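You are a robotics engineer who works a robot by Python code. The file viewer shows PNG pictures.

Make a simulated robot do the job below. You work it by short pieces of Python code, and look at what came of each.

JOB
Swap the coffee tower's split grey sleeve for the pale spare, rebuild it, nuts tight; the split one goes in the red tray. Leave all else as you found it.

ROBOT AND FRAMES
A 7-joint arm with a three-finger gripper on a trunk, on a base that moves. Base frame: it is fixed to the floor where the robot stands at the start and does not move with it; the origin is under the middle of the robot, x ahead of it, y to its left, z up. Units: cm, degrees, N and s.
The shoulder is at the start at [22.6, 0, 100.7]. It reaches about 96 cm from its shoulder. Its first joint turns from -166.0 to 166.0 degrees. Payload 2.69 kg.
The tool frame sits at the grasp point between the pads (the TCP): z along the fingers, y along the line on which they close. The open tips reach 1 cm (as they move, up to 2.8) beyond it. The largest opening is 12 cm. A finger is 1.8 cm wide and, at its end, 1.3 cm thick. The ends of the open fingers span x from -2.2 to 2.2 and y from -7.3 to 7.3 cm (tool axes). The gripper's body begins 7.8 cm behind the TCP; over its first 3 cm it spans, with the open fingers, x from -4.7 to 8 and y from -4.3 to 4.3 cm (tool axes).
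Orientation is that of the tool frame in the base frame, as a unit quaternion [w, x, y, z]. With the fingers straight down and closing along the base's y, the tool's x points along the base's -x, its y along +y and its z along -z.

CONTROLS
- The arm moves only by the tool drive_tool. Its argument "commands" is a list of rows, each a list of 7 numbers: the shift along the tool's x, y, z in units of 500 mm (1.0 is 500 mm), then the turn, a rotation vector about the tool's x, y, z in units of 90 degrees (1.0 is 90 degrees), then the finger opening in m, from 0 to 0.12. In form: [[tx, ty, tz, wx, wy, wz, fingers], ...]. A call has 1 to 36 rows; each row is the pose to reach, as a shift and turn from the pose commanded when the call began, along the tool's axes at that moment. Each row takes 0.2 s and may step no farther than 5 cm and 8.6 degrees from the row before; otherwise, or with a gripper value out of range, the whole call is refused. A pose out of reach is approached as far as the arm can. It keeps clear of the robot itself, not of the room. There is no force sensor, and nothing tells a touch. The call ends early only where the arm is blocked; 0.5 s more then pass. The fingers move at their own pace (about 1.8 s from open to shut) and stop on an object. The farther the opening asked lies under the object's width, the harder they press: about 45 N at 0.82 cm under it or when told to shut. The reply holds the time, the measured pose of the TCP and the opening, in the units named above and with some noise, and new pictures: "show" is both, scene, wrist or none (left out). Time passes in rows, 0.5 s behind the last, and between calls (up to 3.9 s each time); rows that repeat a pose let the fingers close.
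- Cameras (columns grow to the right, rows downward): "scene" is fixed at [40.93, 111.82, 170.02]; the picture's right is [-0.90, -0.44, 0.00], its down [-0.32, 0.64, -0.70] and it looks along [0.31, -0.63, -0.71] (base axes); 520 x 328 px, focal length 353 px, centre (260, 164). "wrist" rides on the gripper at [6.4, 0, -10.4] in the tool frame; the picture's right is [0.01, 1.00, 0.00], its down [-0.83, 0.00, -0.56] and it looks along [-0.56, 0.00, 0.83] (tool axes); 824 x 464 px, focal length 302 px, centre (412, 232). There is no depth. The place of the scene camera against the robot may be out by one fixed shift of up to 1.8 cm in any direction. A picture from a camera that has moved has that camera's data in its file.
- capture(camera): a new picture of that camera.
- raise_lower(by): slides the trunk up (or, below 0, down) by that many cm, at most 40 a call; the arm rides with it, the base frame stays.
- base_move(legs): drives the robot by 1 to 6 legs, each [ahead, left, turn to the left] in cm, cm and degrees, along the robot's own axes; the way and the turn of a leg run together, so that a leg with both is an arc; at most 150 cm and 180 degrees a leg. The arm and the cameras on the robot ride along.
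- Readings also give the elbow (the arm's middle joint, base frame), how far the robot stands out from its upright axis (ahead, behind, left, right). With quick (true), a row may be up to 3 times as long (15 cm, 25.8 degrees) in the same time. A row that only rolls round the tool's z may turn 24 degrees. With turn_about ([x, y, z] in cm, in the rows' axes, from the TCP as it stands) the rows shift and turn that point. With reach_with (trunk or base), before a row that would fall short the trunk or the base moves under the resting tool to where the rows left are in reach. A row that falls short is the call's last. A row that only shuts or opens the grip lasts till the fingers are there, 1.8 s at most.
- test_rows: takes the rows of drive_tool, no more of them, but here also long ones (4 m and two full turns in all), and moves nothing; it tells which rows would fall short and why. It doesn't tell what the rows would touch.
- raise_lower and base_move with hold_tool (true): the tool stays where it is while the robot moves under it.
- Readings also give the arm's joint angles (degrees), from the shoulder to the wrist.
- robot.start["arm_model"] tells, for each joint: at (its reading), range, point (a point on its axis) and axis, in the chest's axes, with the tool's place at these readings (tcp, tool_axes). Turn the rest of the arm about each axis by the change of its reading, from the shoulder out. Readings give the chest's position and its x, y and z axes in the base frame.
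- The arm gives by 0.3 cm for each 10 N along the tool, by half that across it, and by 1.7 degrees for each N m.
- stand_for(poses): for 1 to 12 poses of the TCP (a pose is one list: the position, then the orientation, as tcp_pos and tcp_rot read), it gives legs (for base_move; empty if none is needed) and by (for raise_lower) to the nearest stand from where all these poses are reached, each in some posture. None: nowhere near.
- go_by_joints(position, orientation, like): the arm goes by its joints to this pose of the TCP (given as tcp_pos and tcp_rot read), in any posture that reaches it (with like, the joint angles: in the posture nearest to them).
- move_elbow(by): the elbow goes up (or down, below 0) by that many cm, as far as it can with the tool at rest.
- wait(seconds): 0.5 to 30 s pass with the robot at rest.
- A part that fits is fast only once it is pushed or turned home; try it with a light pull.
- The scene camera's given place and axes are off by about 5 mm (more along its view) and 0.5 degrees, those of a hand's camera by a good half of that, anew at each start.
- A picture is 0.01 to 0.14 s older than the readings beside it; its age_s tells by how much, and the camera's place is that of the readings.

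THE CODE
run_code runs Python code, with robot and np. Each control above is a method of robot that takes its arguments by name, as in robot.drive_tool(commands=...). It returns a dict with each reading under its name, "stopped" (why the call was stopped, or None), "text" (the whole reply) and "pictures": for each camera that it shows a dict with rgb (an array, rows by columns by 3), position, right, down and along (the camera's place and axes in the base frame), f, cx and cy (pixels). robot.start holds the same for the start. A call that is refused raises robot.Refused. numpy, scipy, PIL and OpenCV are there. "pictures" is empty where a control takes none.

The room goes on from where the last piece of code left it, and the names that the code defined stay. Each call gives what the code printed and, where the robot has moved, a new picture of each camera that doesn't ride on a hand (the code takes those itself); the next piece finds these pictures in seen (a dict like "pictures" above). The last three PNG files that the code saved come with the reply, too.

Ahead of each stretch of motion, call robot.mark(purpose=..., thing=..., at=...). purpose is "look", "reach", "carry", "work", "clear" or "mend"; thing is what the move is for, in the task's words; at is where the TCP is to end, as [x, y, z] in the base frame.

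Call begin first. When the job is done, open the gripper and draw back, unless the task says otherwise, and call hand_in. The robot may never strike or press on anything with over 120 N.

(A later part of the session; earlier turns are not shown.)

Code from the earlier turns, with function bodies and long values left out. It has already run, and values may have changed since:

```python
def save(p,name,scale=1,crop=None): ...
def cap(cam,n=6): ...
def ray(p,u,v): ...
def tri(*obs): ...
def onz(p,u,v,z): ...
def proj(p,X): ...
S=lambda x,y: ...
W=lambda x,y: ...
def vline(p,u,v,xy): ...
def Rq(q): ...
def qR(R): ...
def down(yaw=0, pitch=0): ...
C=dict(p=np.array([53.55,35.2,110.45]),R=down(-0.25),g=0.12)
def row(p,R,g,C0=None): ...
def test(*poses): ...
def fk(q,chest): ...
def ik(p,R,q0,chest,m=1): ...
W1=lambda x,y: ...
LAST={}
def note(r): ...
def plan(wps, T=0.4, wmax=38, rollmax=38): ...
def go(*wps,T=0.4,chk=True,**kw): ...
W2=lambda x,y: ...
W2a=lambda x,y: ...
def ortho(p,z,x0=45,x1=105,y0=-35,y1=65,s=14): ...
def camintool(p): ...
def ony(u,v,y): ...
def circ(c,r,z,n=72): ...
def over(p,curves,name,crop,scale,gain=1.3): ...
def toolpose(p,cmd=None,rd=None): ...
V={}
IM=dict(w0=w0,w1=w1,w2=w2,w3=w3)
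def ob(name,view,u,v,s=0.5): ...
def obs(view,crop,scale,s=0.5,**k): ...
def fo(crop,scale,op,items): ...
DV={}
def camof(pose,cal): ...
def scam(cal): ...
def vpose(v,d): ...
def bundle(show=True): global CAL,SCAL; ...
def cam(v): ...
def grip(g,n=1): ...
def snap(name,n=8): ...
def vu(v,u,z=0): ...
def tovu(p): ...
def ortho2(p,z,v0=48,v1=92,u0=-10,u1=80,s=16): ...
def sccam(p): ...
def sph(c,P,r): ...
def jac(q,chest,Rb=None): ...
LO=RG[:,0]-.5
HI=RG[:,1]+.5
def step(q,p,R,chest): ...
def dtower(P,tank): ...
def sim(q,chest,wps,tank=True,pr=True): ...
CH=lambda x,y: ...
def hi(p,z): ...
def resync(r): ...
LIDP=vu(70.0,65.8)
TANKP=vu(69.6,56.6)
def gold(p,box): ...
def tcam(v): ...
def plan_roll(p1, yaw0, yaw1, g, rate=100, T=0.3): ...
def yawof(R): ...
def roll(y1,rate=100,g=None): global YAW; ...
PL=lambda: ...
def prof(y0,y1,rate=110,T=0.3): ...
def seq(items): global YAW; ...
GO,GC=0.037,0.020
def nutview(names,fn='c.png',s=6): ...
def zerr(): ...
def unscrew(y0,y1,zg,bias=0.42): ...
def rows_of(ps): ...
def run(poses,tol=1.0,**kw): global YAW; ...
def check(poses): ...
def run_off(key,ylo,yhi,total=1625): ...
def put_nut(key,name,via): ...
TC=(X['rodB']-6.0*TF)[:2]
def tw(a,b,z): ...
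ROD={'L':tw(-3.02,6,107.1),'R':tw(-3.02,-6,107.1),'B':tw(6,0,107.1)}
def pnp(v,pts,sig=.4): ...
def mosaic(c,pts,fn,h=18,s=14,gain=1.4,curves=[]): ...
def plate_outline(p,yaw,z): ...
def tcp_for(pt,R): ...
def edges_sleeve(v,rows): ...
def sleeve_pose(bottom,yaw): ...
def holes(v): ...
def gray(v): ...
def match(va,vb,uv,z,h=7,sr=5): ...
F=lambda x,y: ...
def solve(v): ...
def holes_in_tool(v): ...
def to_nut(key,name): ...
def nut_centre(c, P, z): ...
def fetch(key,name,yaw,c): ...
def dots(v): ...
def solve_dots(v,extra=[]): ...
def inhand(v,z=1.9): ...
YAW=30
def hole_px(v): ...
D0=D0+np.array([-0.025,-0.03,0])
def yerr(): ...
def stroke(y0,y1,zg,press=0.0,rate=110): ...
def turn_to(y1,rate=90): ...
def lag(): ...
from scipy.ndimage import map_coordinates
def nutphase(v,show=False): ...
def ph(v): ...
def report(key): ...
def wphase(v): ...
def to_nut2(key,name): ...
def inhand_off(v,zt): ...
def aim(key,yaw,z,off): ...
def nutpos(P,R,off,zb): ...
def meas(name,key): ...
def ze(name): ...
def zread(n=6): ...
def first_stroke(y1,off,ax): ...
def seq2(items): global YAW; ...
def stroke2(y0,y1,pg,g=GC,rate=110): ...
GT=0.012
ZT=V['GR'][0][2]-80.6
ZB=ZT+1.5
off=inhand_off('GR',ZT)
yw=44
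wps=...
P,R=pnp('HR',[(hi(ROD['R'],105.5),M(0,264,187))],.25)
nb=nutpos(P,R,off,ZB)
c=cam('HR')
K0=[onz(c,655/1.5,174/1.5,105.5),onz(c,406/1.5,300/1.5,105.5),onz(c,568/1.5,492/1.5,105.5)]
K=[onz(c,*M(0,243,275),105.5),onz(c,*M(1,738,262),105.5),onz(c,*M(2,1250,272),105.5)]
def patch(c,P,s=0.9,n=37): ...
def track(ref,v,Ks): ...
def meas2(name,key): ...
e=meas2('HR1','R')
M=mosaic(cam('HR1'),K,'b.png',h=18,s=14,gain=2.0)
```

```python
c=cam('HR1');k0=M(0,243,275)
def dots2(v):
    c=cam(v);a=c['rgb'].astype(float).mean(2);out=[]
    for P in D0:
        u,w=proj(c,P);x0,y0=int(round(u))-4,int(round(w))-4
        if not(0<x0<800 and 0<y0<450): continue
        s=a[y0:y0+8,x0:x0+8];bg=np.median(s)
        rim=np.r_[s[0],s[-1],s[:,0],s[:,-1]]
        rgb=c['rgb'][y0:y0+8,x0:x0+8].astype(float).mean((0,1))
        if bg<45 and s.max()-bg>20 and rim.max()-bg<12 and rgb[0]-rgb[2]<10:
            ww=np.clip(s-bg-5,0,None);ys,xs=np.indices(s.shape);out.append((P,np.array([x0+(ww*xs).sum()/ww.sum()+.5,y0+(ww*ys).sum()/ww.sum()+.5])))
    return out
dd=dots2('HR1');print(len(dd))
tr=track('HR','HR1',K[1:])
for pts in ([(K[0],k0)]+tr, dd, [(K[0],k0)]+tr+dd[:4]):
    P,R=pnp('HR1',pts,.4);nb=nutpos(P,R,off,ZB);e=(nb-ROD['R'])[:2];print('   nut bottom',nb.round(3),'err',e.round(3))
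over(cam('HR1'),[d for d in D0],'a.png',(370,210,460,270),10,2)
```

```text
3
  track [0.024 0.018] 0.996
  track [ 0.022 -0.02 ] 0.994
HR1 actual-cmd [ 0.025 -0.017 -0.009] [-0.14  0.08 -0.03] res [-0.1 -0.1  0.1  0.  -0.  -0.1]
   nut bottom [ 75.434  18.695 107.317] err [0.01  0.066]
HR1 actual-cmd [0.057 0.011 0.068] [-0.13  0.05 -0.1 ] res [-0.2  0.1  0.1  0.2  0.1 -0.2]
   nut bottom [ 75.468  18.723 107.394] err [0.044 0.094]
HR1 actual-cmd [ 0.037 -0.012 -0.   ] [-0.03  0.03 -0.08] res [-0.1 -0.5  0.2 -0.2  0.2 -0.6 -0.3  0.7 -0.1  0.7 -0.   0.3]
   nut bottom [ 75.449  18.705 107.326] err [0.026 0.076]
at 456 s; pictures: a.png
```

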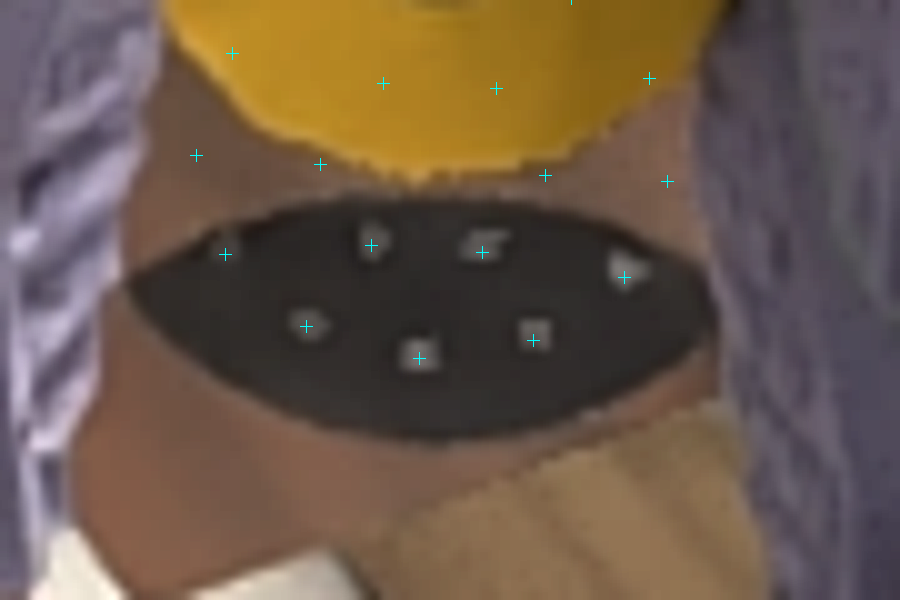

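```python
def meas2(name,key):
    snap(name,12);P,R=pnp(name,track('HR1',name,K),.3);nb=nutpos(P,R,off,ZB);e=(nb-ROD[key])[:2];print('nut bottom',nb.round(3),'err',e.round(3),'reading',(V[name][0]-C['p']).round(3));return e
go(dict(p=hi(C['p'][:2]-e,110.36),v=2));e=meas2('HR2','R');names=['HR2']
if np.linalg.norm(e)<0.06:
    xy=C['p'][:2]-0.6*e
    for z in [109.97,109.55]:
        go(dict(p=hi(xy,z),v=2));n='Rd%d'%(z*100);e=meas2(n,'R');names.append(n);d=zread();print('dz',round(vpose(n,DV[n])[0][2]-z,2),round(d,2))
        if d>0.2: break
nutview(names,'c.png',5)
```

```text
t 456.9 stop None tcp [75.43, 18.7, 110.41] err [0.09 0.12 0.05] [-0.1  0.1 -0.1] grip 2.62 q [52.7, 115.1, -64.5, 97.0, -60.2, 109.8, -168.9] elb [53.75, -6.72, 120.28] trunk 0.0
  track [-0.015 -0.025] 0.992
  track [-0.019 -0.03 ] 0.998
  track [-0.057 -0.035] 0.997
HR2 actual-cmd [0.075 0.078 0.008] [-0.06  0.01 -0.13] res [-0.  -0.1  0.1  0.  -0.1  0.1]
nut bottom [ 75.463  18.717 107.195] err [0.039 0.088] reading [0.061 0.054 0.004]
at 457 s; pictures: scene, c.png
```

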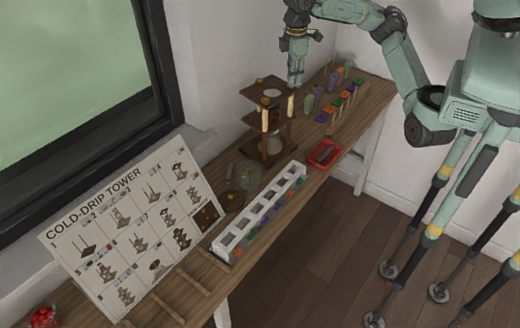

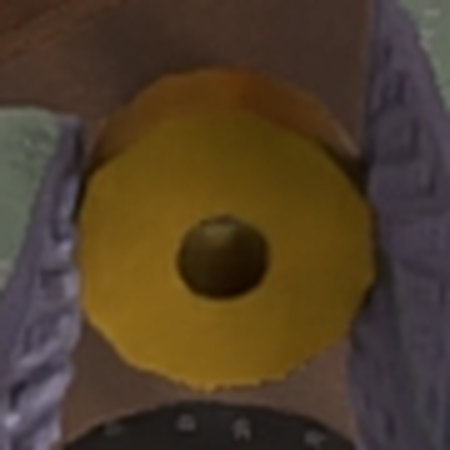

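```python
go(dict(p=hi(C['p'][:2]-e,110.32),v=2));e=meas2('HR3','R');names=['HR3']
if np.linalg.norm(e)<0.065:
    xy=C['p'][:2]-0.5*e
    for z in [109.97,109.55]:
        go(dict(p=hi(xy,z),v=2));n='Rd%d'%(z*100);e=meas2(n,'R');names.append(n);d=zread();print('dz',round(vpose(n,DV[n])[0][2]-z,2),round(d,2))
        if d>0.2: break
nutview(names,'c.png',5)
```

```text
t 457.9 stop None tcp [75.29, 18.56, 110.46] err [-0.01  0.07  0.14] [-0.1  0.1 -0.1] grip 2.62 q [53.1, 114.9, -64.4, 97.4, -60.2, 109.8, -168.9] elb [53.57, -6.93, 120.08] trunk 0.0
  track [0.039 0.061] 0.961
  track [0.094 0.032] 0.997
  track [0.107 0.093] 0.997
HR3 actual-cmd [ 0.    -0.004  0.009] [-0.06  0.04 -0.09] res [-0.1 -0.   0.1 -0.  -0.   0. ]
nut bottom [ 75.348  18.547 107.155] err [-0.076 -0.082] reading [0.03  0.037 0.071]
at 458 s; pictures: scene, c.png
```

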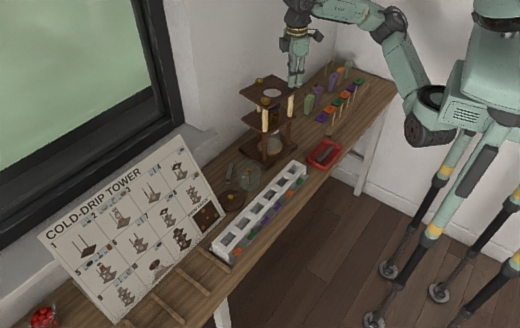

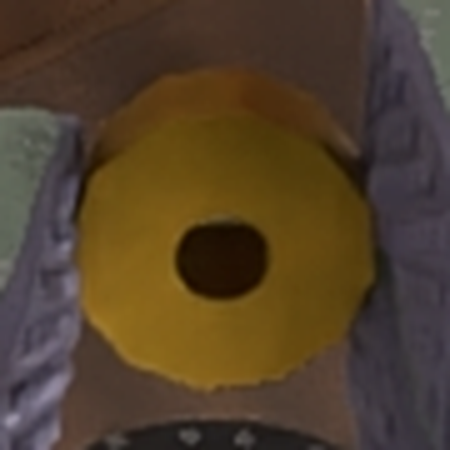

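```python
xy=C['p'][:2]-0.85*e
go(dict(p=hi(xy,110.28),v=2,t=0.2),dict(p=hi(xy,110.05),v=1.5),T=0.2);n='Rd1';e=meas2(n,'R');d=zread();print('dz',round(vpose(n,DV[n])[0][2]-C['p'][2],2),round(d,2))
nutview(['HR3','Rd1','Ld10992'],'c.png',5)
```

```text
t 458.8 stop None tcp [75.39, 18.61, 110.05] err [0.03 0.05 0.  ] [-0.1  0.1 -0.1] grip 2.62 q [53.0, 114.7, -64.6, 97.5, -60.5, 109.6, -168.9] elb [53.61, -6.64, 120.18] trunk 0.0
  track [-0.     0.032] 0.959
  track [0.013 0.019] 0.996
  track [-0.021  0.045] 0.995
Rd1 actual-cmd [ 0.02  -0.025  0.006] [-0.06  0.06 -0.15] res [-0.  -0.1  0.2  0.1 -0.2  0.1]
nut bottom [ 75.431  18.596 106.883] err [ 0.007 -0.033] reading [0.016 0.001 0.025]
dz 0.01 0.07
at 459 s; pictures: scene, c.png
```

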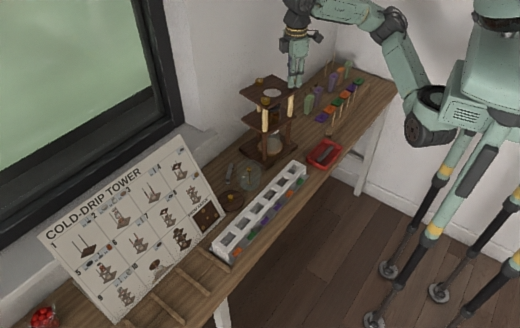

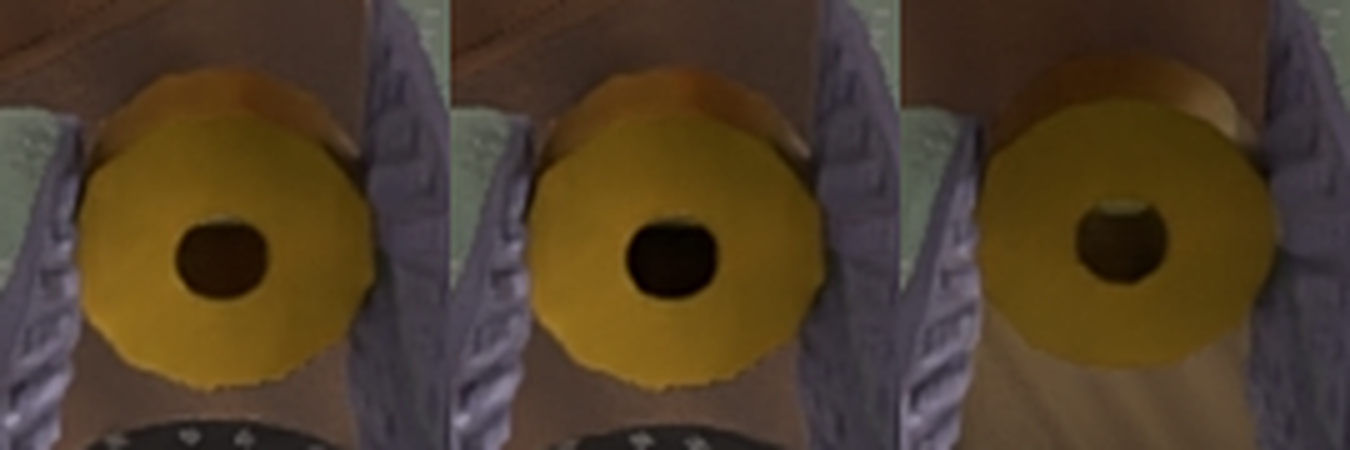

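```python
xy=C['p'][:2].copy();names=['Rd1']
for z in [109.65,109.06]:
    go(dict(p=hi(xy,z),v=2));n='Rd%d'%round(z*100);e=meas2(n,'R');names.append(n);d=zread();print('dz',round(vpose(n,DV[n])[0][2]-z,2),round(d,2))
    if d>0.2: break
nutview(names+['Ld3'],'c.png',5)
```

```text
t 459.6 stop None tcp [75.31, 18.68, 109.63] err [-0.05  0.12 -0.02] [-0.3  0.  -0.1] grip 2.62 q [53.1, 114.4, -64.8, 98.1, -60.7, 109.3, -168.6] elb [53.68, -7.23, 119.9] trunk 0.0
  track [-0.019 -0.005] 0.934
  track [ 0.009 -0.013] 0.997
  track [-0.042 -0.002] 0.995
Rd10965 actual-cmd [ 0.015  0.041 -0.048] [-0.09  0.04 -0.15] res [-0.  -0.   0.1 -0.  -0.1  0.1]
nut bottom [ 75.428  18.661 106.429] err [0.004 0.032] reading [-0.006  0.033 -0.026]
dz -0.05 -0.06
t 460.6 stop None tcp [75.49, 18.6, 109.32] err [0.13 0.04 0.26] [-0.1  0.1 -0.1] grip 2.62 q [53.5, 114.6, -65.5, 98.6, -60.5, 108.4, -168.9] elb [53.57, -6.81, 119.81] trunk 0.0
  track [-0.007 -0.05 ] 0.893
  track [ 0.03  -0.036] 0.997
  track [ 0.005 -0.026] 0.997
Rd10906 actual-cmd [0.042 0.033 0.12 ] [-0.07  0.1  -0.16] res [-0.   0.1 -0.  -0.1  0.1  0. ]
nut bottom [ 75.451  18.653 106.006] err [0.027 0.024] reading [ 0.033 -0.014  0.138]
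dz 0.12 0.15
at 461 s; pictures: scene, c.png
```

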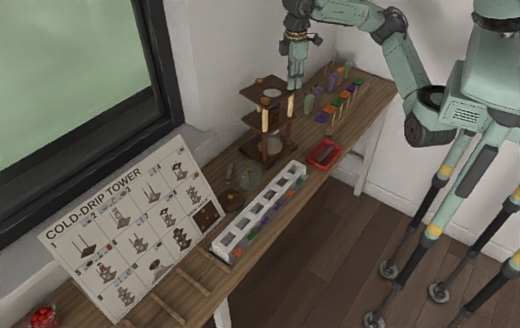

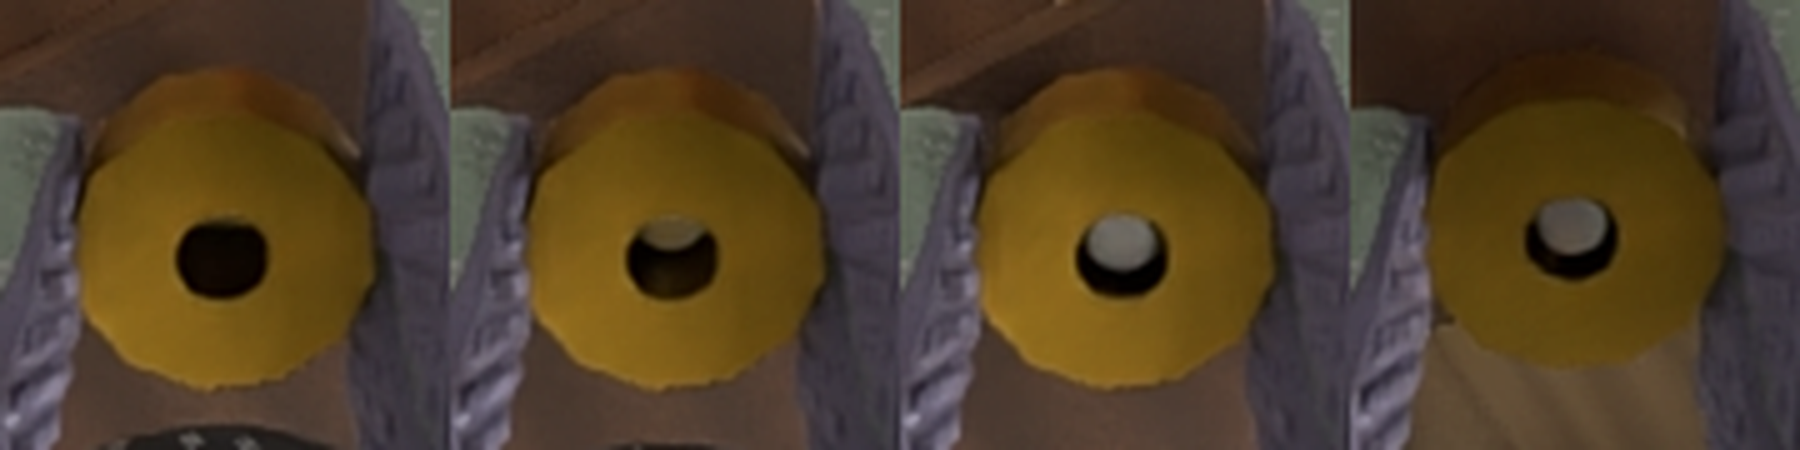

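```python
robot.mark(purpose='work',thing='right nut',at=list(hi(ROD['R'],108.6)))
AXR=np.array([75.43,18.63])
first_stroke(44-330,off,AXR);turned=330
l,p=report('R');print(zread())
nutview(['Rd10906','Rs330','Ls330'],'c.png',5)
```

```text
t 464.6 stop None tcp [75.39, 18.6, 109.18] err [-0.03  0.05  0.23] [-0.1 -0.1 -0.4] grip 2.62 q [56.5, 120.9, -70.0, 98.7, -55.7, 102.3, 157.5] elb [51.54, -6.46, 123.26] trunk 0.0
>> 330 lag -0.44 phase 7.8 zerr 0.17 w 2.62
0.10186287040973241
at 465 s; pictures: scene, c.png
```

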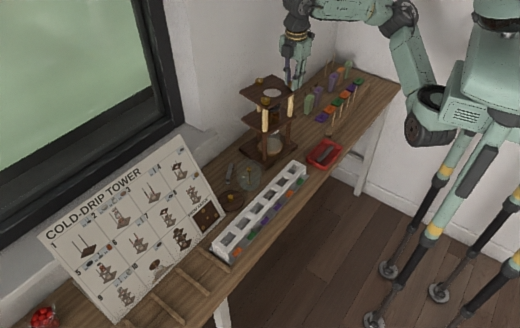

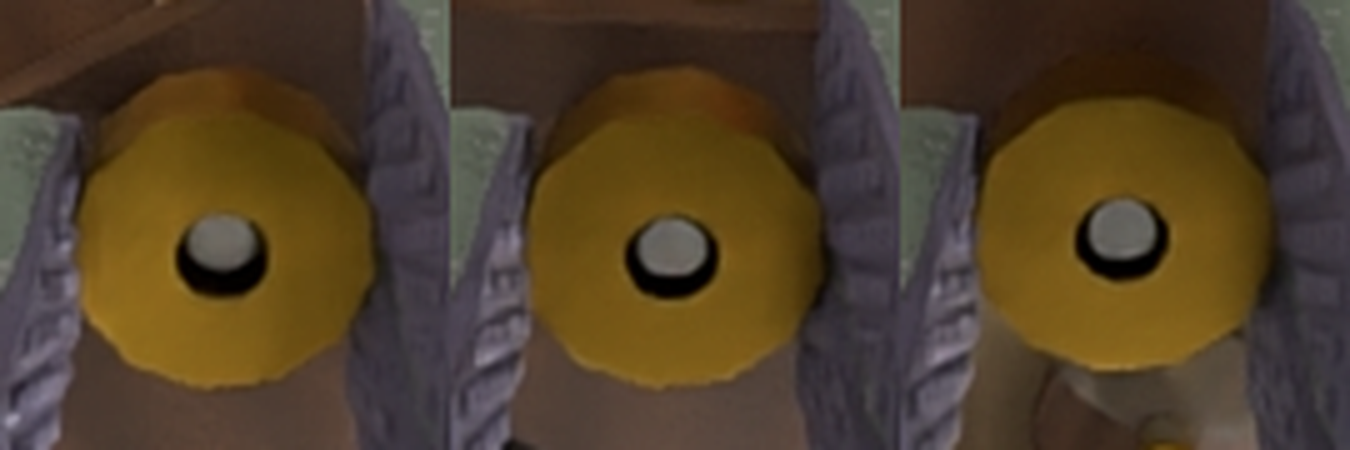

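```python
for k in range(3):
    stroke2(44,-286,hi(AXR,108.98-0.115*k));turned+=330;l,p=report('R')
    if l>0.4: break
nutview([k for k in ['Rs330','Rs660','Rs990','Rs1320','Ls1320'] if k in IM],'c.png',4)
```

```text
t 473.4 stop None tcp [75.64, 18.69, 108.99] err [0.21 0.06 0.12] [-0.  -0.2 -0.4] grip 2.63 q [56.8, 121.4, -70.6, 98.9, -55.3, 101.5, 157.1] elb [51.17, -6.42, 123.48] trunk 0.0
>> 660 lag -0.4 phase 7.0 zerr 0.16 w 2.63
t 482.4 stop None tcp [75.61, 18.64, 108.81] err [0.18 0.01 0.06] [ 0.1 -0.2 -0.3] grip 2.63 q [55.8, 118.7, -69.0, 99.3, -57.4, 103.3, 158.6] elb [51.9, -6.81, 122.03] trunk 0.0
>> 990 lag -0.24 phase 7.2 zerr -0.0 w 2.63
t 492.0 stop None tcp [75.43, 18.7, 108.78] err [0.   0.07 0.14] [-0.2  0.   0.2] grip 2.63 q [56.1, 119.8, -69.7, 99.1, -56.5, 102.8, 157.8] elb [51.85, -6.89, 122.76] trunk 0.0
>> 1320 lag 0.1 phase 6.7 zerr 0.11 w 2.63
at 492 s; pictures: scene, c.png
```

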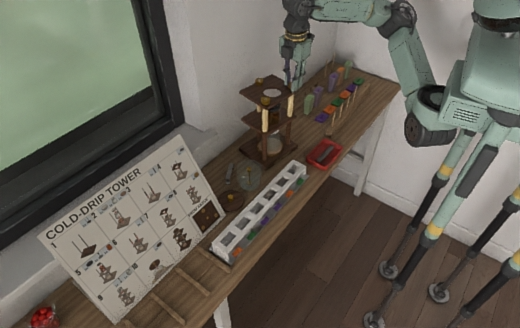

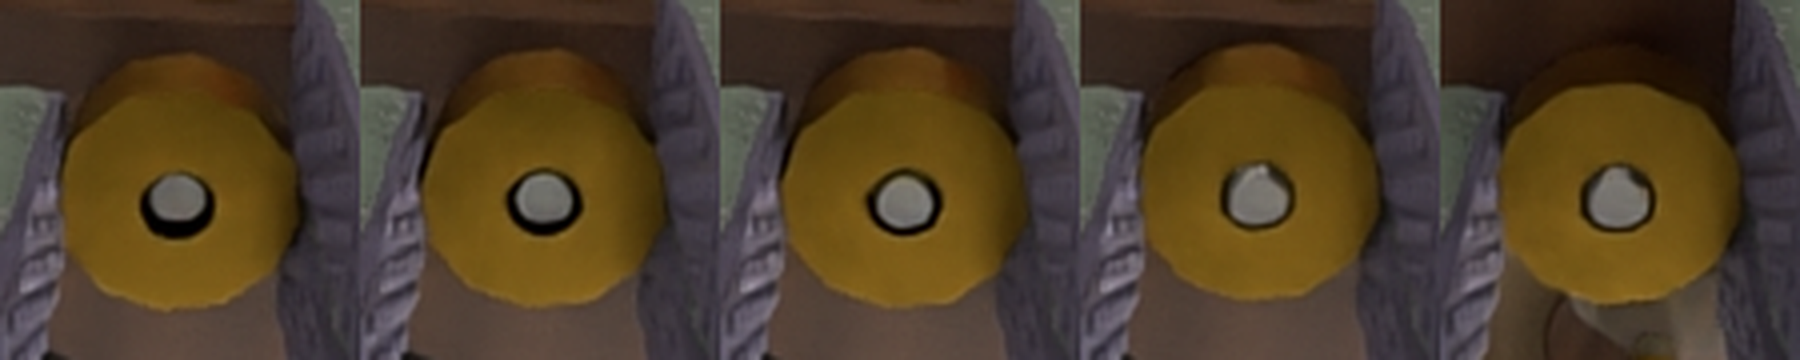

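```python
stroke2(44,44-235,hi(AXR,108.68),g=GT,rate=90);turned+=235;l,p1=report('R')
turn_to(YAW-16,45);turned+=16;l,p2=report('R')
print([(v,round(yawof(V[v][1]),1),wphase(v)) for v in ['R0','Rs1320','Rs1555','Rs1571']])
nutview(['Rs1555','Rs1571','R0'],'c.png',5)
```

```text
t 500.7 stop None tcp [75.33, 18.74, 108.75] err [-0.1   0.11  0.15] [0.  0.3 0.2] grip 2.63 q [54.8, 116.5, -67.5, 99.2, -58.8, 105.4, 64.5] elb [52.58, -7.02, 120.76] trunk 0.0
>> 1555 lag 0.2 phase -6.1 zerr 0.12 w 2.63
t 501.7 stop None tcp [75.47, 18.66, 108.63] err [0.04 0.03 0.04] [ 0.1 -0.1  0.3] grip 2.63 q [55.4, 117.7, -68.2, 99.4, -58.2, 104.2, 79.8] elb [52.31, -7.03, 121.8] trunk 0.0
>> 1571 lag 0.26 phase 8.8 zerr 0.05 w 2.63
[('R0', np.float64(107.9), np.float64(7.7)), ('Rs1320', np.float64(74.1), np.float64(7.4)), ('Rs1555', np.float64(169.1), np.float64(25.2)), ('Rs1571', np.float64(153.2), np.float64(24.4))]
at 502 s; pictures: scene, c.png
```

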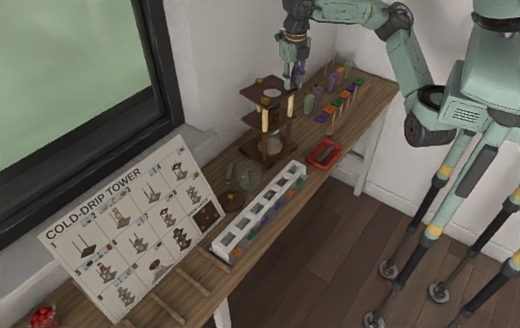

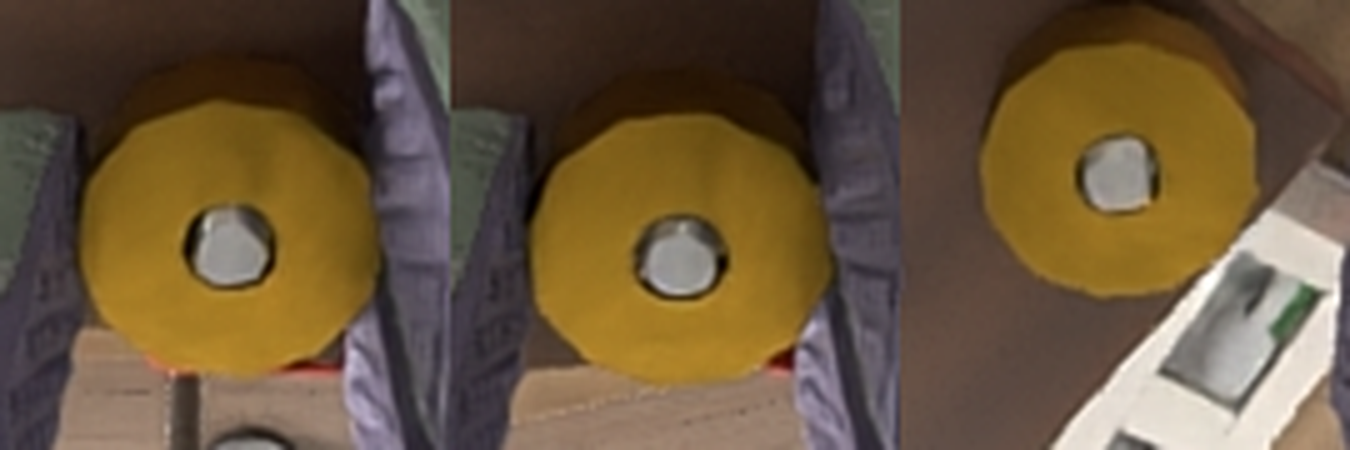

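```python
robot.mark(purpose='clear',thing='right nut',at=list(hi(C['p'],113)))
grip(0.042)
go(dict(p=hi(C['p'],110.5),R=down(YAW+12),v=6,w=42),dict(p=hi(C['p']+[1.0,1.0,0],113.5),R=down(YAW+42),v=6,w=42))
robot.mark(purpose='reach',thing='tank',at=list(hi(TANKP,86.1)))
r=robot.base_move(legs=[[-6.3,21.3,0]]);print(r['text']);resync(r);CHEST=np.array(r['chest position'])
print(C['p'],yawof(C['R']),YAW)
c=snap('T0');save(c['rgb'],'a.png',1.3)
```

```text
t 502.5 stop None tcp [75.39, 18.76, 108.8] err [-0.04  0.13  0.21] [ 0.1 -0.1 -0.4] grip 4.19 q [55.6, 117.7, -68.3, 99.5, -58.1, 104.1, 80.4] elb [52.41, -7.07, 121.35] trunk 0.0
t 504.4 stop None tcp [76.48, 19.57, 113.49] err [ 0.05 -0.06 -0.01] [-0.2 -0.  -0.1] grip 4.19 q [48.2, 115.6, -62.4, 90.6, -61.5, 114.5, 39.6] elb [55.24, -4.69, 120.7] trunk 0.0
time: 506.8
tcp_pos: [70.6, 40.72, 113.45]
tcp_rot: [0.003, 0.992, 0.128, 0.0]
grip_width: 4.19
joint angles: [48.1, 115.7, -62.5, 90.7, -61.5, 114.5, 39.8]
elbow: [49.09, 16.28, 120.46]
trunk travel left (down, up): [-61.3, 0.0]
robot x, y, heading: [3.93, 38.25, -0.6]
stands out: [75.7, 30.6, 30.6, 30.6]
chest position: [16.02, 38.3, 103.71]
chest axes: [[0.9999, -0.0108, -0.0002], [0.0108, 0.9999, -0.0001], [0.0002, 0.0001, 1.0]]
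t 506.8 stop None tcp [70.6, 40.72, 113.45] err [ 0.03  0.06 -0.  ] [0.  0.  0.1] grip 4.19 q [48.1, 115.7, -62.5, 90.7, -61.5, 114.5, 39.8] elb [49.09, 16.28, 120.46] trunk 0.0
[ 70.57152961  40.66334472 113.45227019] -165.3554441577447 -165.0
at 507 s; pictures: scene, a.png
```

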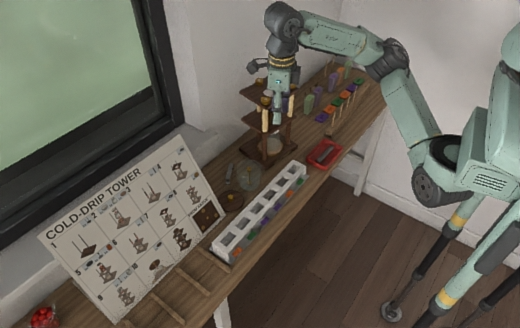

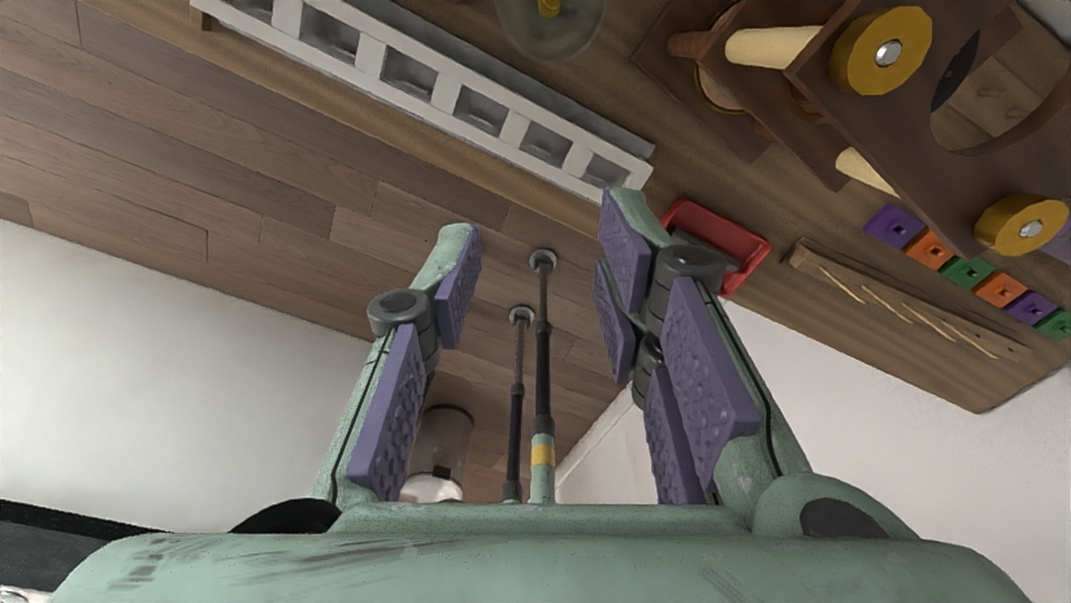

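```python
YAW=yawof(C['R'])
M=mosaic(c,[hi(ROD['L'],107.14),hi(ROD['R'],107.14)],'b.png',h=18,s=14,curves=[circ(ROD['R'],.4,107.14),circ(ROD['L'],.4,107.14)])
q=LAST['joint angles']
W=[(hi(vu(66.5,56),108),down(-100)),(hi(TANKP,99),down(-45)),(hi(TANKP,93),down(-19.5)),(hi(TANKP,86.1),down(-19.5)),(hi(TANKP,100),down(-19.5)),(hi(vu(69.6,57),116.3),down(-19.5)),(hi(TC,116.3),down(-19.5)),(hi(TC,110.6),down(-19.5))]
q2=sim(q,CHEST,W,tank=False)
W2=[(hi(TC,117),down(-19.5)),(hi(vu(68,62),116),down(-25)),(hi(vu(68,64.8),104),down(-30)),(hi(LIDP,90),down(-30)),(hi(LIDP,83.15),down(-30)),(hi(vu(68,64.8),104),down(-30)),(hi(vu(68,58),118.2),down(-25)),(hi(TC,118.2),down(-19.5)),(hi(TC,115.65),down(-19.5))]
q3=sim(q2,CHEST,W2,tank=True)
print([ (k,V[k][0].round(2),round(yawof(V[k][1]),1)) for k in IM if k.startswith('w')])
ims=[np.clip(IM[k]['rgb']*1.3,0,255).astype(np.uint8) for k in ['w9','w10','w11','w12']]
save(np.vstack([np.hstack(ims[:2]),np.hstack(ims[2:])]),'a.png',1)
```

```text
[ 76.2  41.9 108. ] q [ 41. 106. -65.  86. -74. 116. -27.] elb [ 54.  18. 115.] dist 19.0 wall 22.2 err 0.02
    [79.3 41.9 99. ] q [ 39.  96. -68.  88. -84. 112. -84.] elb [ 56.  18. 109.] dist 12.4 wall 19.1 err 0.01
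    [79.3 41.9 93. ] q [  41.   91.  -72.   92.  -89.  108. -109.] elb [ 55.  17. 105.] dist 8.6 wall 19.1 err 0.02
    [79.3 41.9 86.1] q [  43.   85.  -77.   95.  -94.  103. -109.] elb [ 55.  17. 102.] dist 6.1 wall 19.1 err 0.0
    [ 79.3  41.9 100. ] q [  39.   97.  -67.   87.  -84.  113. -110.] elb [ 56.  18. 109.] dist 6.3 wall 19.1 err 0.0
    [ 79.4  42.3 116.3] q [  34.  121.  -74.   65.  -66.  116. -120.] elb [ 53.  24. 123.] dist 13.9 wall 19.1 err 0.0
    [ 80.3  23.3 116.3] q [  49.  122.  -79.   56.  -68.  116. -145.] elb [ 49.  18. 123.] dist 25.5 wall 14.5 err 0.0
    [ 80.3  23.3 110.6] q [  53.  117.  -79.   67.  -68.  110. -140.] elb [ 48.  15. 121.] dist 22.1 wall 14.5 err 0.0
    [ 80.3  23.3 117. ] q [  48.  123.  -80.   54.  -67.  116. -146.] elb [ 49.  18. 124.] dist 20.1 wall 14.5 err 0.0
    [ 78.8  47.5 116. ] q [  30.  124.  -80.   65.  -61.  112. -111.] elb [ 53.  27. 125.] dist 23.3 wall 20.7 err 0.0
    [ 79.4  50.2 104. ] q [ 32. 117. -85.  80. -64.  99. -98.] elb [ 55.  24. 120.] dist 18.7 wall 20.7 err 0.0
    [81.5 50.8 90. ] q [ 31. 107. -94.  85. -73.  88. -96.] elb [ 58.  24. 114.] dist 11.7 wall 18.7 err 0.0
    [81.5 50.8 83.2] q [ 30. 102. -98.  87. -78.  82. -95.] elb [ 58.  23. 111.] dist 9.5 wall 18.7 err 0.0
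    [ 79.4  50.2 104. ] q [ 32. 117. -85.  80. -64.  99. -98.] elb [ 55.  24. 120.] dist 9.9 wall 20.7 err 0.0
    [ 78.   43.6 118.2] q [  34.  124.  -76.   65.  -62.  115. -114.] elb [ 52.  25. 125.] dist 19.4 wall 20.7 err 0.0
    [ 80.3  23.3 118.2] q [  47.  124.  -82.   52.  -65.  116. -147.] elb [ 48.  19. 125.] dist 24.2 wall 14.7 err 0.27
    [ 80.3  23.3 115.6] q [  50.  123.  -82.   57.  -65.  113. -145.] elb [ 48.  18. 124.] dist 22.7 wall 14.5 err 0.02
[('w0', array([ 38.5 ,  27.17, 110.47]), np.float64(-0.0)), ('w1', array([ 53.64,  35.11, 110.41]), np.float64(-0.2)), ('w2', array([ 66.93,  27.12, 116.04]), np.float64(-18.9)), ('w3', array([ 80.36,  23.53, 116.43]), np.float64(-18.8)), ('w4', array([ 80.24,  23.31, 118.17]), np.float64(-18.8)), ('w5', array([ 68.36,  52.98, 118.12]), np.float64(-18.9)), ('w6', array([81.51, 50.81, 86.46]), np.float64(-29.9)), ('w7', array([81.49, 50.84, 83.23]), np.float64(-29.9)), ('w8', array([ 80.4 ,  23.25, 115.23]), np.float64(-19.7)), ('w9', array([ 80.24,  23.27, 110.6 ]), np.float64(-19.5)), ('w10', array([ 80.26,  23.28, 116.86]), np.float64(-19.4)), ('w11', array([79.44, 41.76, 90.46]), np.float64(-19.6)), ('w12', array([79.37, 41.84, 86.37]), np.float64(-19.5)), ('w13', array([79.33, 41.87, 85.98]), np.float64(-19.5)), ('w14', array([79.34, 41.86, 91.96]), np.float64(-19.5)), ('w15', array([ 85.62,  21.46, 112.38]), np.float64(-45.1)), ('w16', array([ 85.8 ,  21.35, 110.64]), np.float64(-138.1))]
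at 507 s; pictures: b.png, a.png
```

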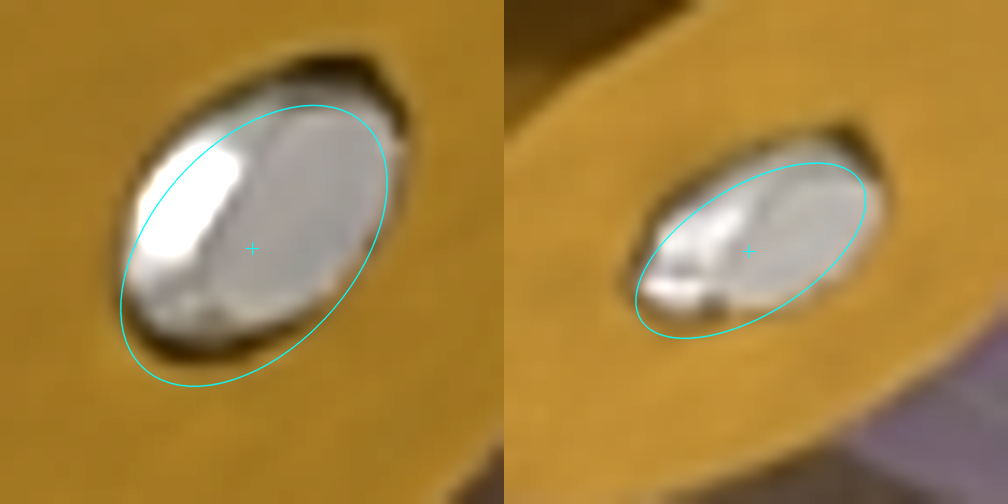

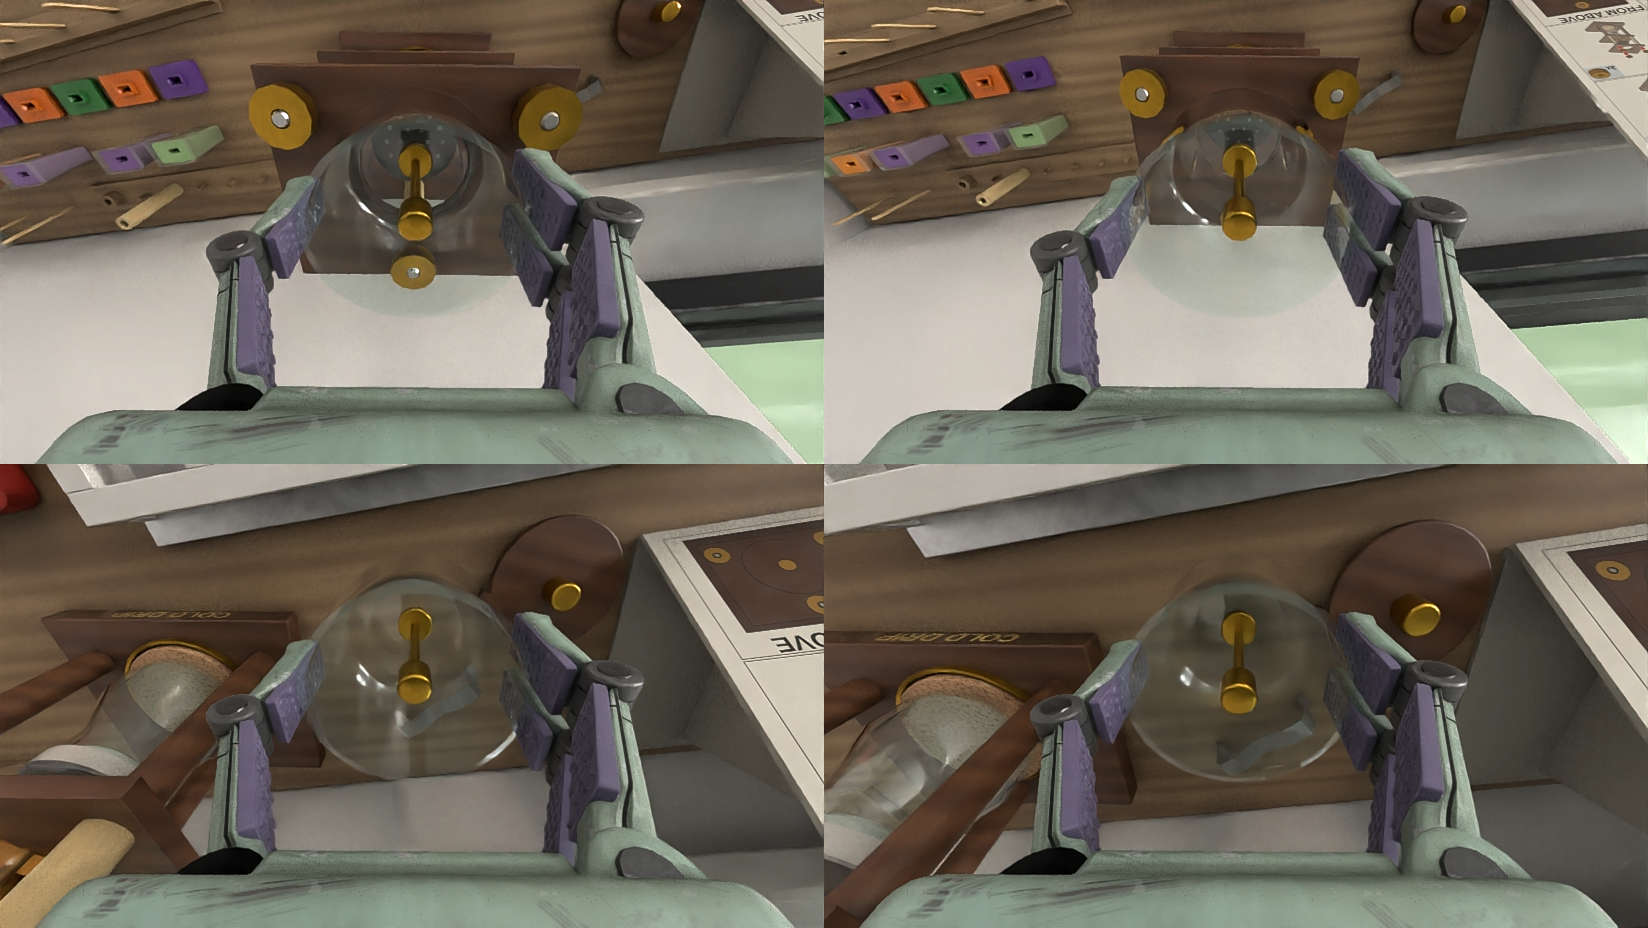

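```python
def swivel(q,by):
    q=np.array(q,float);p,R,pts=fk(q,CHEST);z0=pts[3][2]
    for i in range(400):
        a,b,pts,J=jac(q,CHEST)
        if pts[3][2]-z0>=by: break
        n=np.linalg.svd(J)[2][-1]
        if fk(q+n*.3,CHEST)[2][3][2]<pts[3][2]: n=-n
        qn=q+n*.5
        if (qn>HI).any() or (qn<LO).any(): print('limit');break
        q,_,_=step(qn,p,R,CHEST)
    return q
for by in [3,5]:
    qq=swivel(q,by);print(by,qq.round(),fk(qq,CHEST)[2][3].round(1));q2=sim(qq,CHEST,W,tank=False);sim(q2,CHEST,W2)
print(check([(hi(TC,118.2),down(-100),0.04)]) if False else '')
```

```text
3 [ 51. 122. -68.  91. -56. 109.  36.] [ 47.2  17.  123.9]
    [ 76.2  41.9 108. ] q [ 42. 109. -68.  86. -71. 112. -29.] elb [ 53.  18. 117.] dist 20.3 wall 22.2 err 0.02
    [79.3 41.9 99. ] q [ 40.  99. -71.  88. -81. 109. -84.] elb [ 55.  18. 110.] dist 13.0 wall 19.1 err 0.01
    [79.3 41.9 93. ] q [  42.   93.  -74.   92.  -86.  106. -109.] elb [ 55.  17. 107.] dist 8.9 wall 19.1 err 0.02
    [79.3 41.9 86.1] q [  43.   88.  -79.   95.  -91.  101. -109.] elb [ 55.  16. 103.] dist 6.1 wall 19.1 err 0.0
    [ 79.3  41.9 100. ] q [  40.   99.  -70.   87.  -82.  111. -110.] elb [ 55.  18. 110.] dist 6.4 wall 19.1 err 0.0
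    [ 79.4  42.3 116.3] q [  34.  121.  -74.   65.  -66.  116. -120.] elb [ 53.  24. 123.] dist 14.5 wall 19.1 err 0.0
    [ 80.3  23.3 116.3] q [  49.  122.  -79.   56.  -68.  116. -145.] elb [ 49.  18. 123.] dist 25.5 wall 14.5 err 0.0
    [ 80.3  23.3 110.6] q [  53.  117.  -79.   67.  -68.  110. -140.] elb [ 48.  15. 121.] dist 22.1 wall 14.5 err 0.0
    [ 80.3  23.3 117. ] q [  48.  123.  -80.   54.  -67.  116. -146.] elb [ 49.  18. 124.] dist 20.1 wall 14.5 err 0.0
    [ 78.8  47.5 116. ] q [  30.  124.  -80.   65.  -61.  112. -111.] elb [ 53.  27. 125.] dist 23.3 wall 20.7 err 0.0
    [ 79.4  50.2 104. ] q [ 32. 117. -85.  80. -64.  99. -98.] elb [ 55.  24. 120.] dist 18.7 wall 20.7 err 0.0
    [81.5 50.8 90. ] q [ 31. 107. -94.  85. -73.  88. -96.] elb [ 58.  24. 114.] dist 11.7 wall 18.7 err 0.0
    [81.5 50.8 83.2] q [ 30. 102. -98.  87. -78.  82. -95.] elb [ 58.  23. 111.] dist 9.5 wall 18.7 err 0.0
    [ 79.4  50.2 104. ] q [ 32. 117. -85.  80. -64.  99. -98.] elb [ 55.  24. 120.] dist 9.9 wall 20.7 err 0.0
    [ 78.   43.6 118.2] q [  34.  124.  -76.   65.  -62.  115. -114.] elb [ 52.  25. 125.] dist 19.4 wall 20.7 err 0.0
    [ 80.3  23.3 118.2] q [  47.  124.  -82.   52.  -65.  116. -147.] elb [ 48.  19. 125.] dist 24.2 wall 14.7 err 0.27
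    [ 80.3  23.3 115.6] q [  50.  123.  -82.   57.  -65.  113. -145.] elb [ 48.  18. 124.] dist 22.7 wall 14.5 err 0.02
limit
5 [ 53. 124. -70.  91. -54. 107.  34.] [ 46.3  17.3 125. ]
    [ 76.2  41.9 108. ] q [ 43. 111. -70.  86. -69. 110. -29.] elb [ 53.  18. 118.] dist 20.9 wall 22.2 err 0.02
    [79.3 41.9 99. ] q [ 41. 100. -73.  88. -80. 108. -85.] elb [ 55.  18. 111.] dist 13.3 wall 19.1 err 0.01
    [79.3 41.9 93. ] q [  42.   94.  -76.   92.  -85.  104. -109.] elb [ 55.  17. 107.] dist 9.1 wall 19.1 err 0.02
    [79.3 41.9 86.1] q [  43.   89.  -81.   95.  -90.   99. -109.] elb [ 55.  16. 104.] dist 6.1 wall 19.1 err 0.0
    [ 79.3  41.9 100. ] q [  40.  100.  -71.   87.  -80.  109. -110.] elb [ 55.  18. 111.] dist 6.5 wall 19.1 err 0.0
    [ 79.4  42.3 116.3] q [  34.  121.  -74.   65.  -66.  116. -120.] elb [ 53.  24. 123.] dist 14.9 wall 19.1 err 0.0
    [ 80.3  23.3 116.3] q [  49.  122.  -79.   56.  -68.  116. -145.] elb [ 49.  18. 123.] dist 25.5 wall 14.5 err 0.0
    [ 80.3  23.3 110.6] q [  53.  117.  -79.   67.  -68.  110. -140.] elb [ 48.  15. 121.] dist 22.1 wall 14.5 err 0.0
    [ 80.3  23.3 117. ] q [  48.  123.  -80.   54.  -67.  116. -146.] elb [ 49.  18. 124.] dist 20.1 wall 14.5 err 0.0
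    [ 78.8  47.5 116. ] q [  30.  124.  -80.   65.  -61.  112. -111.] elb [ 53.  27. 125.] dist 23.3 wall 20.7 err 0.0
    [ 79.4  50.2 104. ] q [ 32. 117. -85.  80. -64.  99. -98.] elb [ 55.  24. 120.] dist 18.7 wall 20.7 err 0.0
    [81.5 50.8 90. ] q [ 31. 107. -94.  85. -73.  88. -96.] elb [ 58.  24. 114.] dist 11.7 wall 18.7 err 0.0
    [81.5 50.8 83.2] q [ 30. 102. -98.  87. -78.  82. -95.] elb [ 58.  23. 111.] dist 9.5 wall 18.7 err 0.0
    [ 79.4  50.2 104. ] q [ 32. 117. -85.  80. -64.  99. -98.] elb [ 55.  24. 120.] dist 9.9 wall 20.7 err 0.0
    [ 78.   43.6 118.2] q [  34.  124.  -76.   65.  -62.  115. -114.] elb [ 52.  25. 125.] dist 19.4 wall 20.7 err 0.0
    [ 80.3  23.3 118.2] q [  47.  124.  -82.   52.  -65.  116. -147.] elb [ 48.  19. 125.] dist 24.2 wall 14.7 err 0.27
    [ 80.3  23.3 115.6] q [  50.  123.  -82.   57.  -65.  113. -145.] elb [ 48.  18. 124.] dist 22.7 wall 14.5 err 0.02
at 507 s; pictures: none, as the robot has not moved
```

```python
for d in [(0,8),(2,10),(3,13)]:
    print(d);ch=CHEST+[d[0],d[1],0];q2=sim(q,ch,W,tank=False);sim(q2,ch,W2[1:])
```

```text
(0, 8)
    [ 76.2  41.9 108. ] q [ 50. 106. -65.  86. -74. 116. -37.] elb [ 51.  22. 115.] dist 21.1 wall 22.2 err 0.02
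    [79.3 41.9 99. ] q [ 48.  96. -68.  88. -84. 112. -93.] elb [ 52.  22. 109.] dist 13.6 wall 19.1 err 0.01
    [79.3 41.9 93. ] q [  50.   91.  -72.   92.  -88.  108. -117.] elb [ 52.  21. 105.] dist 9.6 wall 19.1 err 0.02
    [79.3 41.9 86.1] q [  51.   85.  -77.   95.  -94.  103. -117.] elb [ 51.  20. 102.] dist 7.1 wall 19.1 err 0.0
    [ 79.3  41.9 100. ] q [  47.   97.  -67.   87.  -84.  113. -118.] elb [ 53.  22. 109.] dist 7.5 wall 19.1 err 0.0
    [ 79.4  42.3 116.3] q [  43.  121.  -74.   65.  -66.  116. -129.] elb [ 51.  28. 123.] dist 15.3 wall 19.1 err 0.0
    [ 80.3  23.3 116.3] q [  50.  122.  -85.   46.  -69.  116. -158.] elb [ 48.  25. 123.] dist 26.2 wall 14.5 err 0.0
    [ 80.3  23.3 110.6] q [  56.  118.  -84.   58.  -68.  109. -153.] elb [ 47.  22. 121.] dist 22.8 wall 14.5 err 0.0
    [ 78.8  47.5 116. ] q [  40.  124.  -79.   67.  -60.  112. -118.] elb [ 51.  30. 125.] dist 19.5 wall 20.7 err 0.0
    [ 79.4  50.2 104. ] q [  42.  117.  -84.   83.  -64.   99. -105.] elb [ 52.  28. 120.] dist 20.8 wall 20.7 err 0.0
    [81.5 50.8 90. ] q [  40.  107.  -93.   88.  -73.   87. -103.] elb [ 55.  27. 114.] dist 13.4 wall 18.7 err 0.0
    [81.5 50.8 83.2] q [  40.  102.  -98.   90.  -78.   82. -101.] elb [ 55.  26. 111.] dist 11.4 wall 18.7 err 0.0
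    [ 79.4  50.2 104. ] q [  42.  117.  -84.   83.  -64.   99. -105.] elb [ 52.  28. 120.] dist 11.8 wall 20.7 err 0.0
    [ 78.   43.6 118.2] q [  43.  124.  -75.   65.  -62.  115. -122.] elb [ 50.  29. 125.] dist 21.5 wall 20.7 err 0.0
    [ 80.3  23.3 118.2] q [  49.  124.  -88.   42.  -67.  116. -160.] elb [ 48.  26. 124.] dist 24.0 wall 14.9 err 0.51
    [ 80.3  23.3 115.6] q [  51.  123.  -87.   47.  -66.  114. -158.] elb [ 48.  25. 123.] dist 22.6 wall 14.5 err 0.01
(2, 10)
    [ 76.2  41.9 108. ] q [ 54. 106. -63.  90. -72. 116. -37.] elb [ 51.  22. 115.] dist 21.1 wall 22.2 err 0.02
    [79.3 41.9 99. ] q [ 52.  95. -67.  92. -83. 112. -93.] elb [ 52.  22. 108.] dist 13.4 wall 19.1 err 0.01
    [79.3 41.9 93. ] q [  54.   90.  -71.   96.  -88.  109. -118.] elb [ 52.  21. 105.] dist 9.5 wall 19.1 err 0.02
    [79.3 41.9 86.1] q [  55.   84.  -76.   99.  -94.  104. -118.] elb [ 51.  21. 101.] dist 7.1 wall 19.1 err 0.0
    [ 79.3  41.9 100. ] q [  52.   96.  -66.   91.  -83.  114. -118.] elb [ 53.  22. 109.] dist 7.5 wall 19.1 err 0.0
    [ 79.4  42.3 116.3] q [  48.  121.  -72.   70.  -65.  116. -128.] elb [ 51.  28. 123.] dist 15.1 wall 19.1 err 0.0
    [ 80.3  23.3 116.3] q [  55.  122.  -82.   50.  -69.  116. -159.] elb [ 48.  25. 123.] dist 26.2 wall 14.5 err 0.0
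    [ 80.3  23.3 110.6] q [  61.  118.  -82.   62.  -68.  109. -154.] elb [ 47.  22. 121.] dist 22.8 wall 14.5 err 0.0
    [ 78.8  47.5 116. ] q [  46.  124.  -76.   73.  -59.  111. -118.] elb [ 51.  30. 125.] dist 19.5 wall 20.7 err 0.0
    [ 79.4  50.2 104. ] q [  47.  117.  -81.   88.  -63.   98. -105.] elb [ 52.  27. 121.] dist 20.8 wall 20.7 err 0.0
    [81.5 50.8 90. ] q [  45.  107.  -92.   94.  -73.   87. -102.] elb [ 55.  26. 114.] dist 13.3 wall 18.7 err 0.0
    [81.5 50.8 83.2] q [  45.  103.  -97.   95.  -78.   82. -101.] elb [ 56.  26. 111.] dist 11.2 wall 18.7 err 0.0
    [ 79.4  50.2 104. ] q [  47.  117.  -82.   88.  -63.   98. -105.] elb [ 52.  27. 121.] dist 11.7 wall 20.7 err 0.0
    [ 78.   43.6 118.2] q [  49.  124.  -73.   70.  -60.  115. -122.] elb [ 50.  29. 125.] dist 21.4 wall 20.7 err 0.0
    [ 80.3  23.3 118.2] q [  54.  124.  -85.   47.  -66.  116. -161.] elb [ 48.  27. 124.] dist 24.1 wall 14.8 err 0.42
    [ 80.3  23.3 115.6] q [  56.  123.  -85.   51.  -66.  113. -158.] elb [ 48.  25. 124.] dist 22.7 wall 14.5 err 0.02
(3, 13)
    [ 76.2  41.9 108. ] q [ 59. 106. -63.  91. -72. 116. -40.] elb [ 50.  24. 115.] dist 21.6 wall 22.2 err 0.02
    [79.3 41.9 99. ] q [ 56.  95. -67.  93. -83. 112. -95.] elb [ 52.  23. 108.] dist 13.7 wall 19.1 err 0.01
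    [79.3 41.9 93. ] q [  58.   90.  -71.   98.  -88.  109. -120.] elb [ 51.  23. 105.] dist 9.9 wall 19.1 err 0.02
    [79.3 41.9 86.1] q [  59.   84.  -76.  100.  -93.  104. -121.] elb [ 50.  22. 101.] dist 7.4 wall 19.1 err 0.0
    [ 79.3  41.9 100. ] q [  56.   95.  -66.   92.  -83.  114. -121.] elb [ 52.  24. 109.] dist 7.8 wall 19.1 err 0.0
    [ 79.4  42.3 116.3] q [  52.  120.  -71.   71.  -64.  116. -131.] elb [ 50.  29. 123.] dist 15.4 wall 19.1 err 0.0
    [ 80.3  23.3 116.3] q [  57.  122.  -83.   48.  -69.  116. -163.] elb [ 48.  28. 123.] dist 26.4 wall 14.5 err 0.0
    [ 80.3  23.3 110.6] q [  63.  118.  -83.   60.  -68.  109. -158.] elb [ 47.  25. 121.] dist 22.9 wall 14.5 err 0.0
    [ 78.8  47.5 116. ] q [  51.  124.  -75.   75.  -58.  111. -120.] elb [ 50.  31. 125.] dist 19.6 wall 20.7 err 0.0
    [ 79.4  50.2 104. ] q [  52.  117.  -81.   90.  -62.   98. -107.] elb [ 51.  28. 121.] dist 21.4 wall 20.7 err 0.0
    [81.5 50.8 90. ] q [  50.  108.  -92.   96.  -73.   87. -104.] elb [ 54.  27. 115.] dist 13.8 wall 18.7 err 0.0
    [81.5 50.8 83.2] q [  49.  103.  -97.   98.  -78.   81. -103.] elb [ 55.  27. 111.] dist 11.8 wall 18.7 err 0.0
    [ 79.4  50.2 104. ] q [  52.  117.  -81.   90.  -62.   98. -107.] elb [ 51.  28. 121.] dist 12.2 wall 20.7 err 0.0
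    [ 78.   43.6 118.2] q [  53.  124.  -72.   72.  -60.  115. -124.] elb [ 49.  30. 125.] dist 22.1 wall 20.7 err 0.0
    [ 80.3  23.3 118.2] q [  56.  124.  -86.   45.  -66.  116. -165.] elb [ 49.  29. 124.] dist 24.1 wall 14.9 err 0.46
    [ 80.3  23.3 115.6] q [  58.  123.  -86.   49.  -66.  113. -163.] elb [ 48.  28. 124.] dist 22.7 wall 14.5 err 0.01
at 507 s; pictures: none, as the robot has not moved
```

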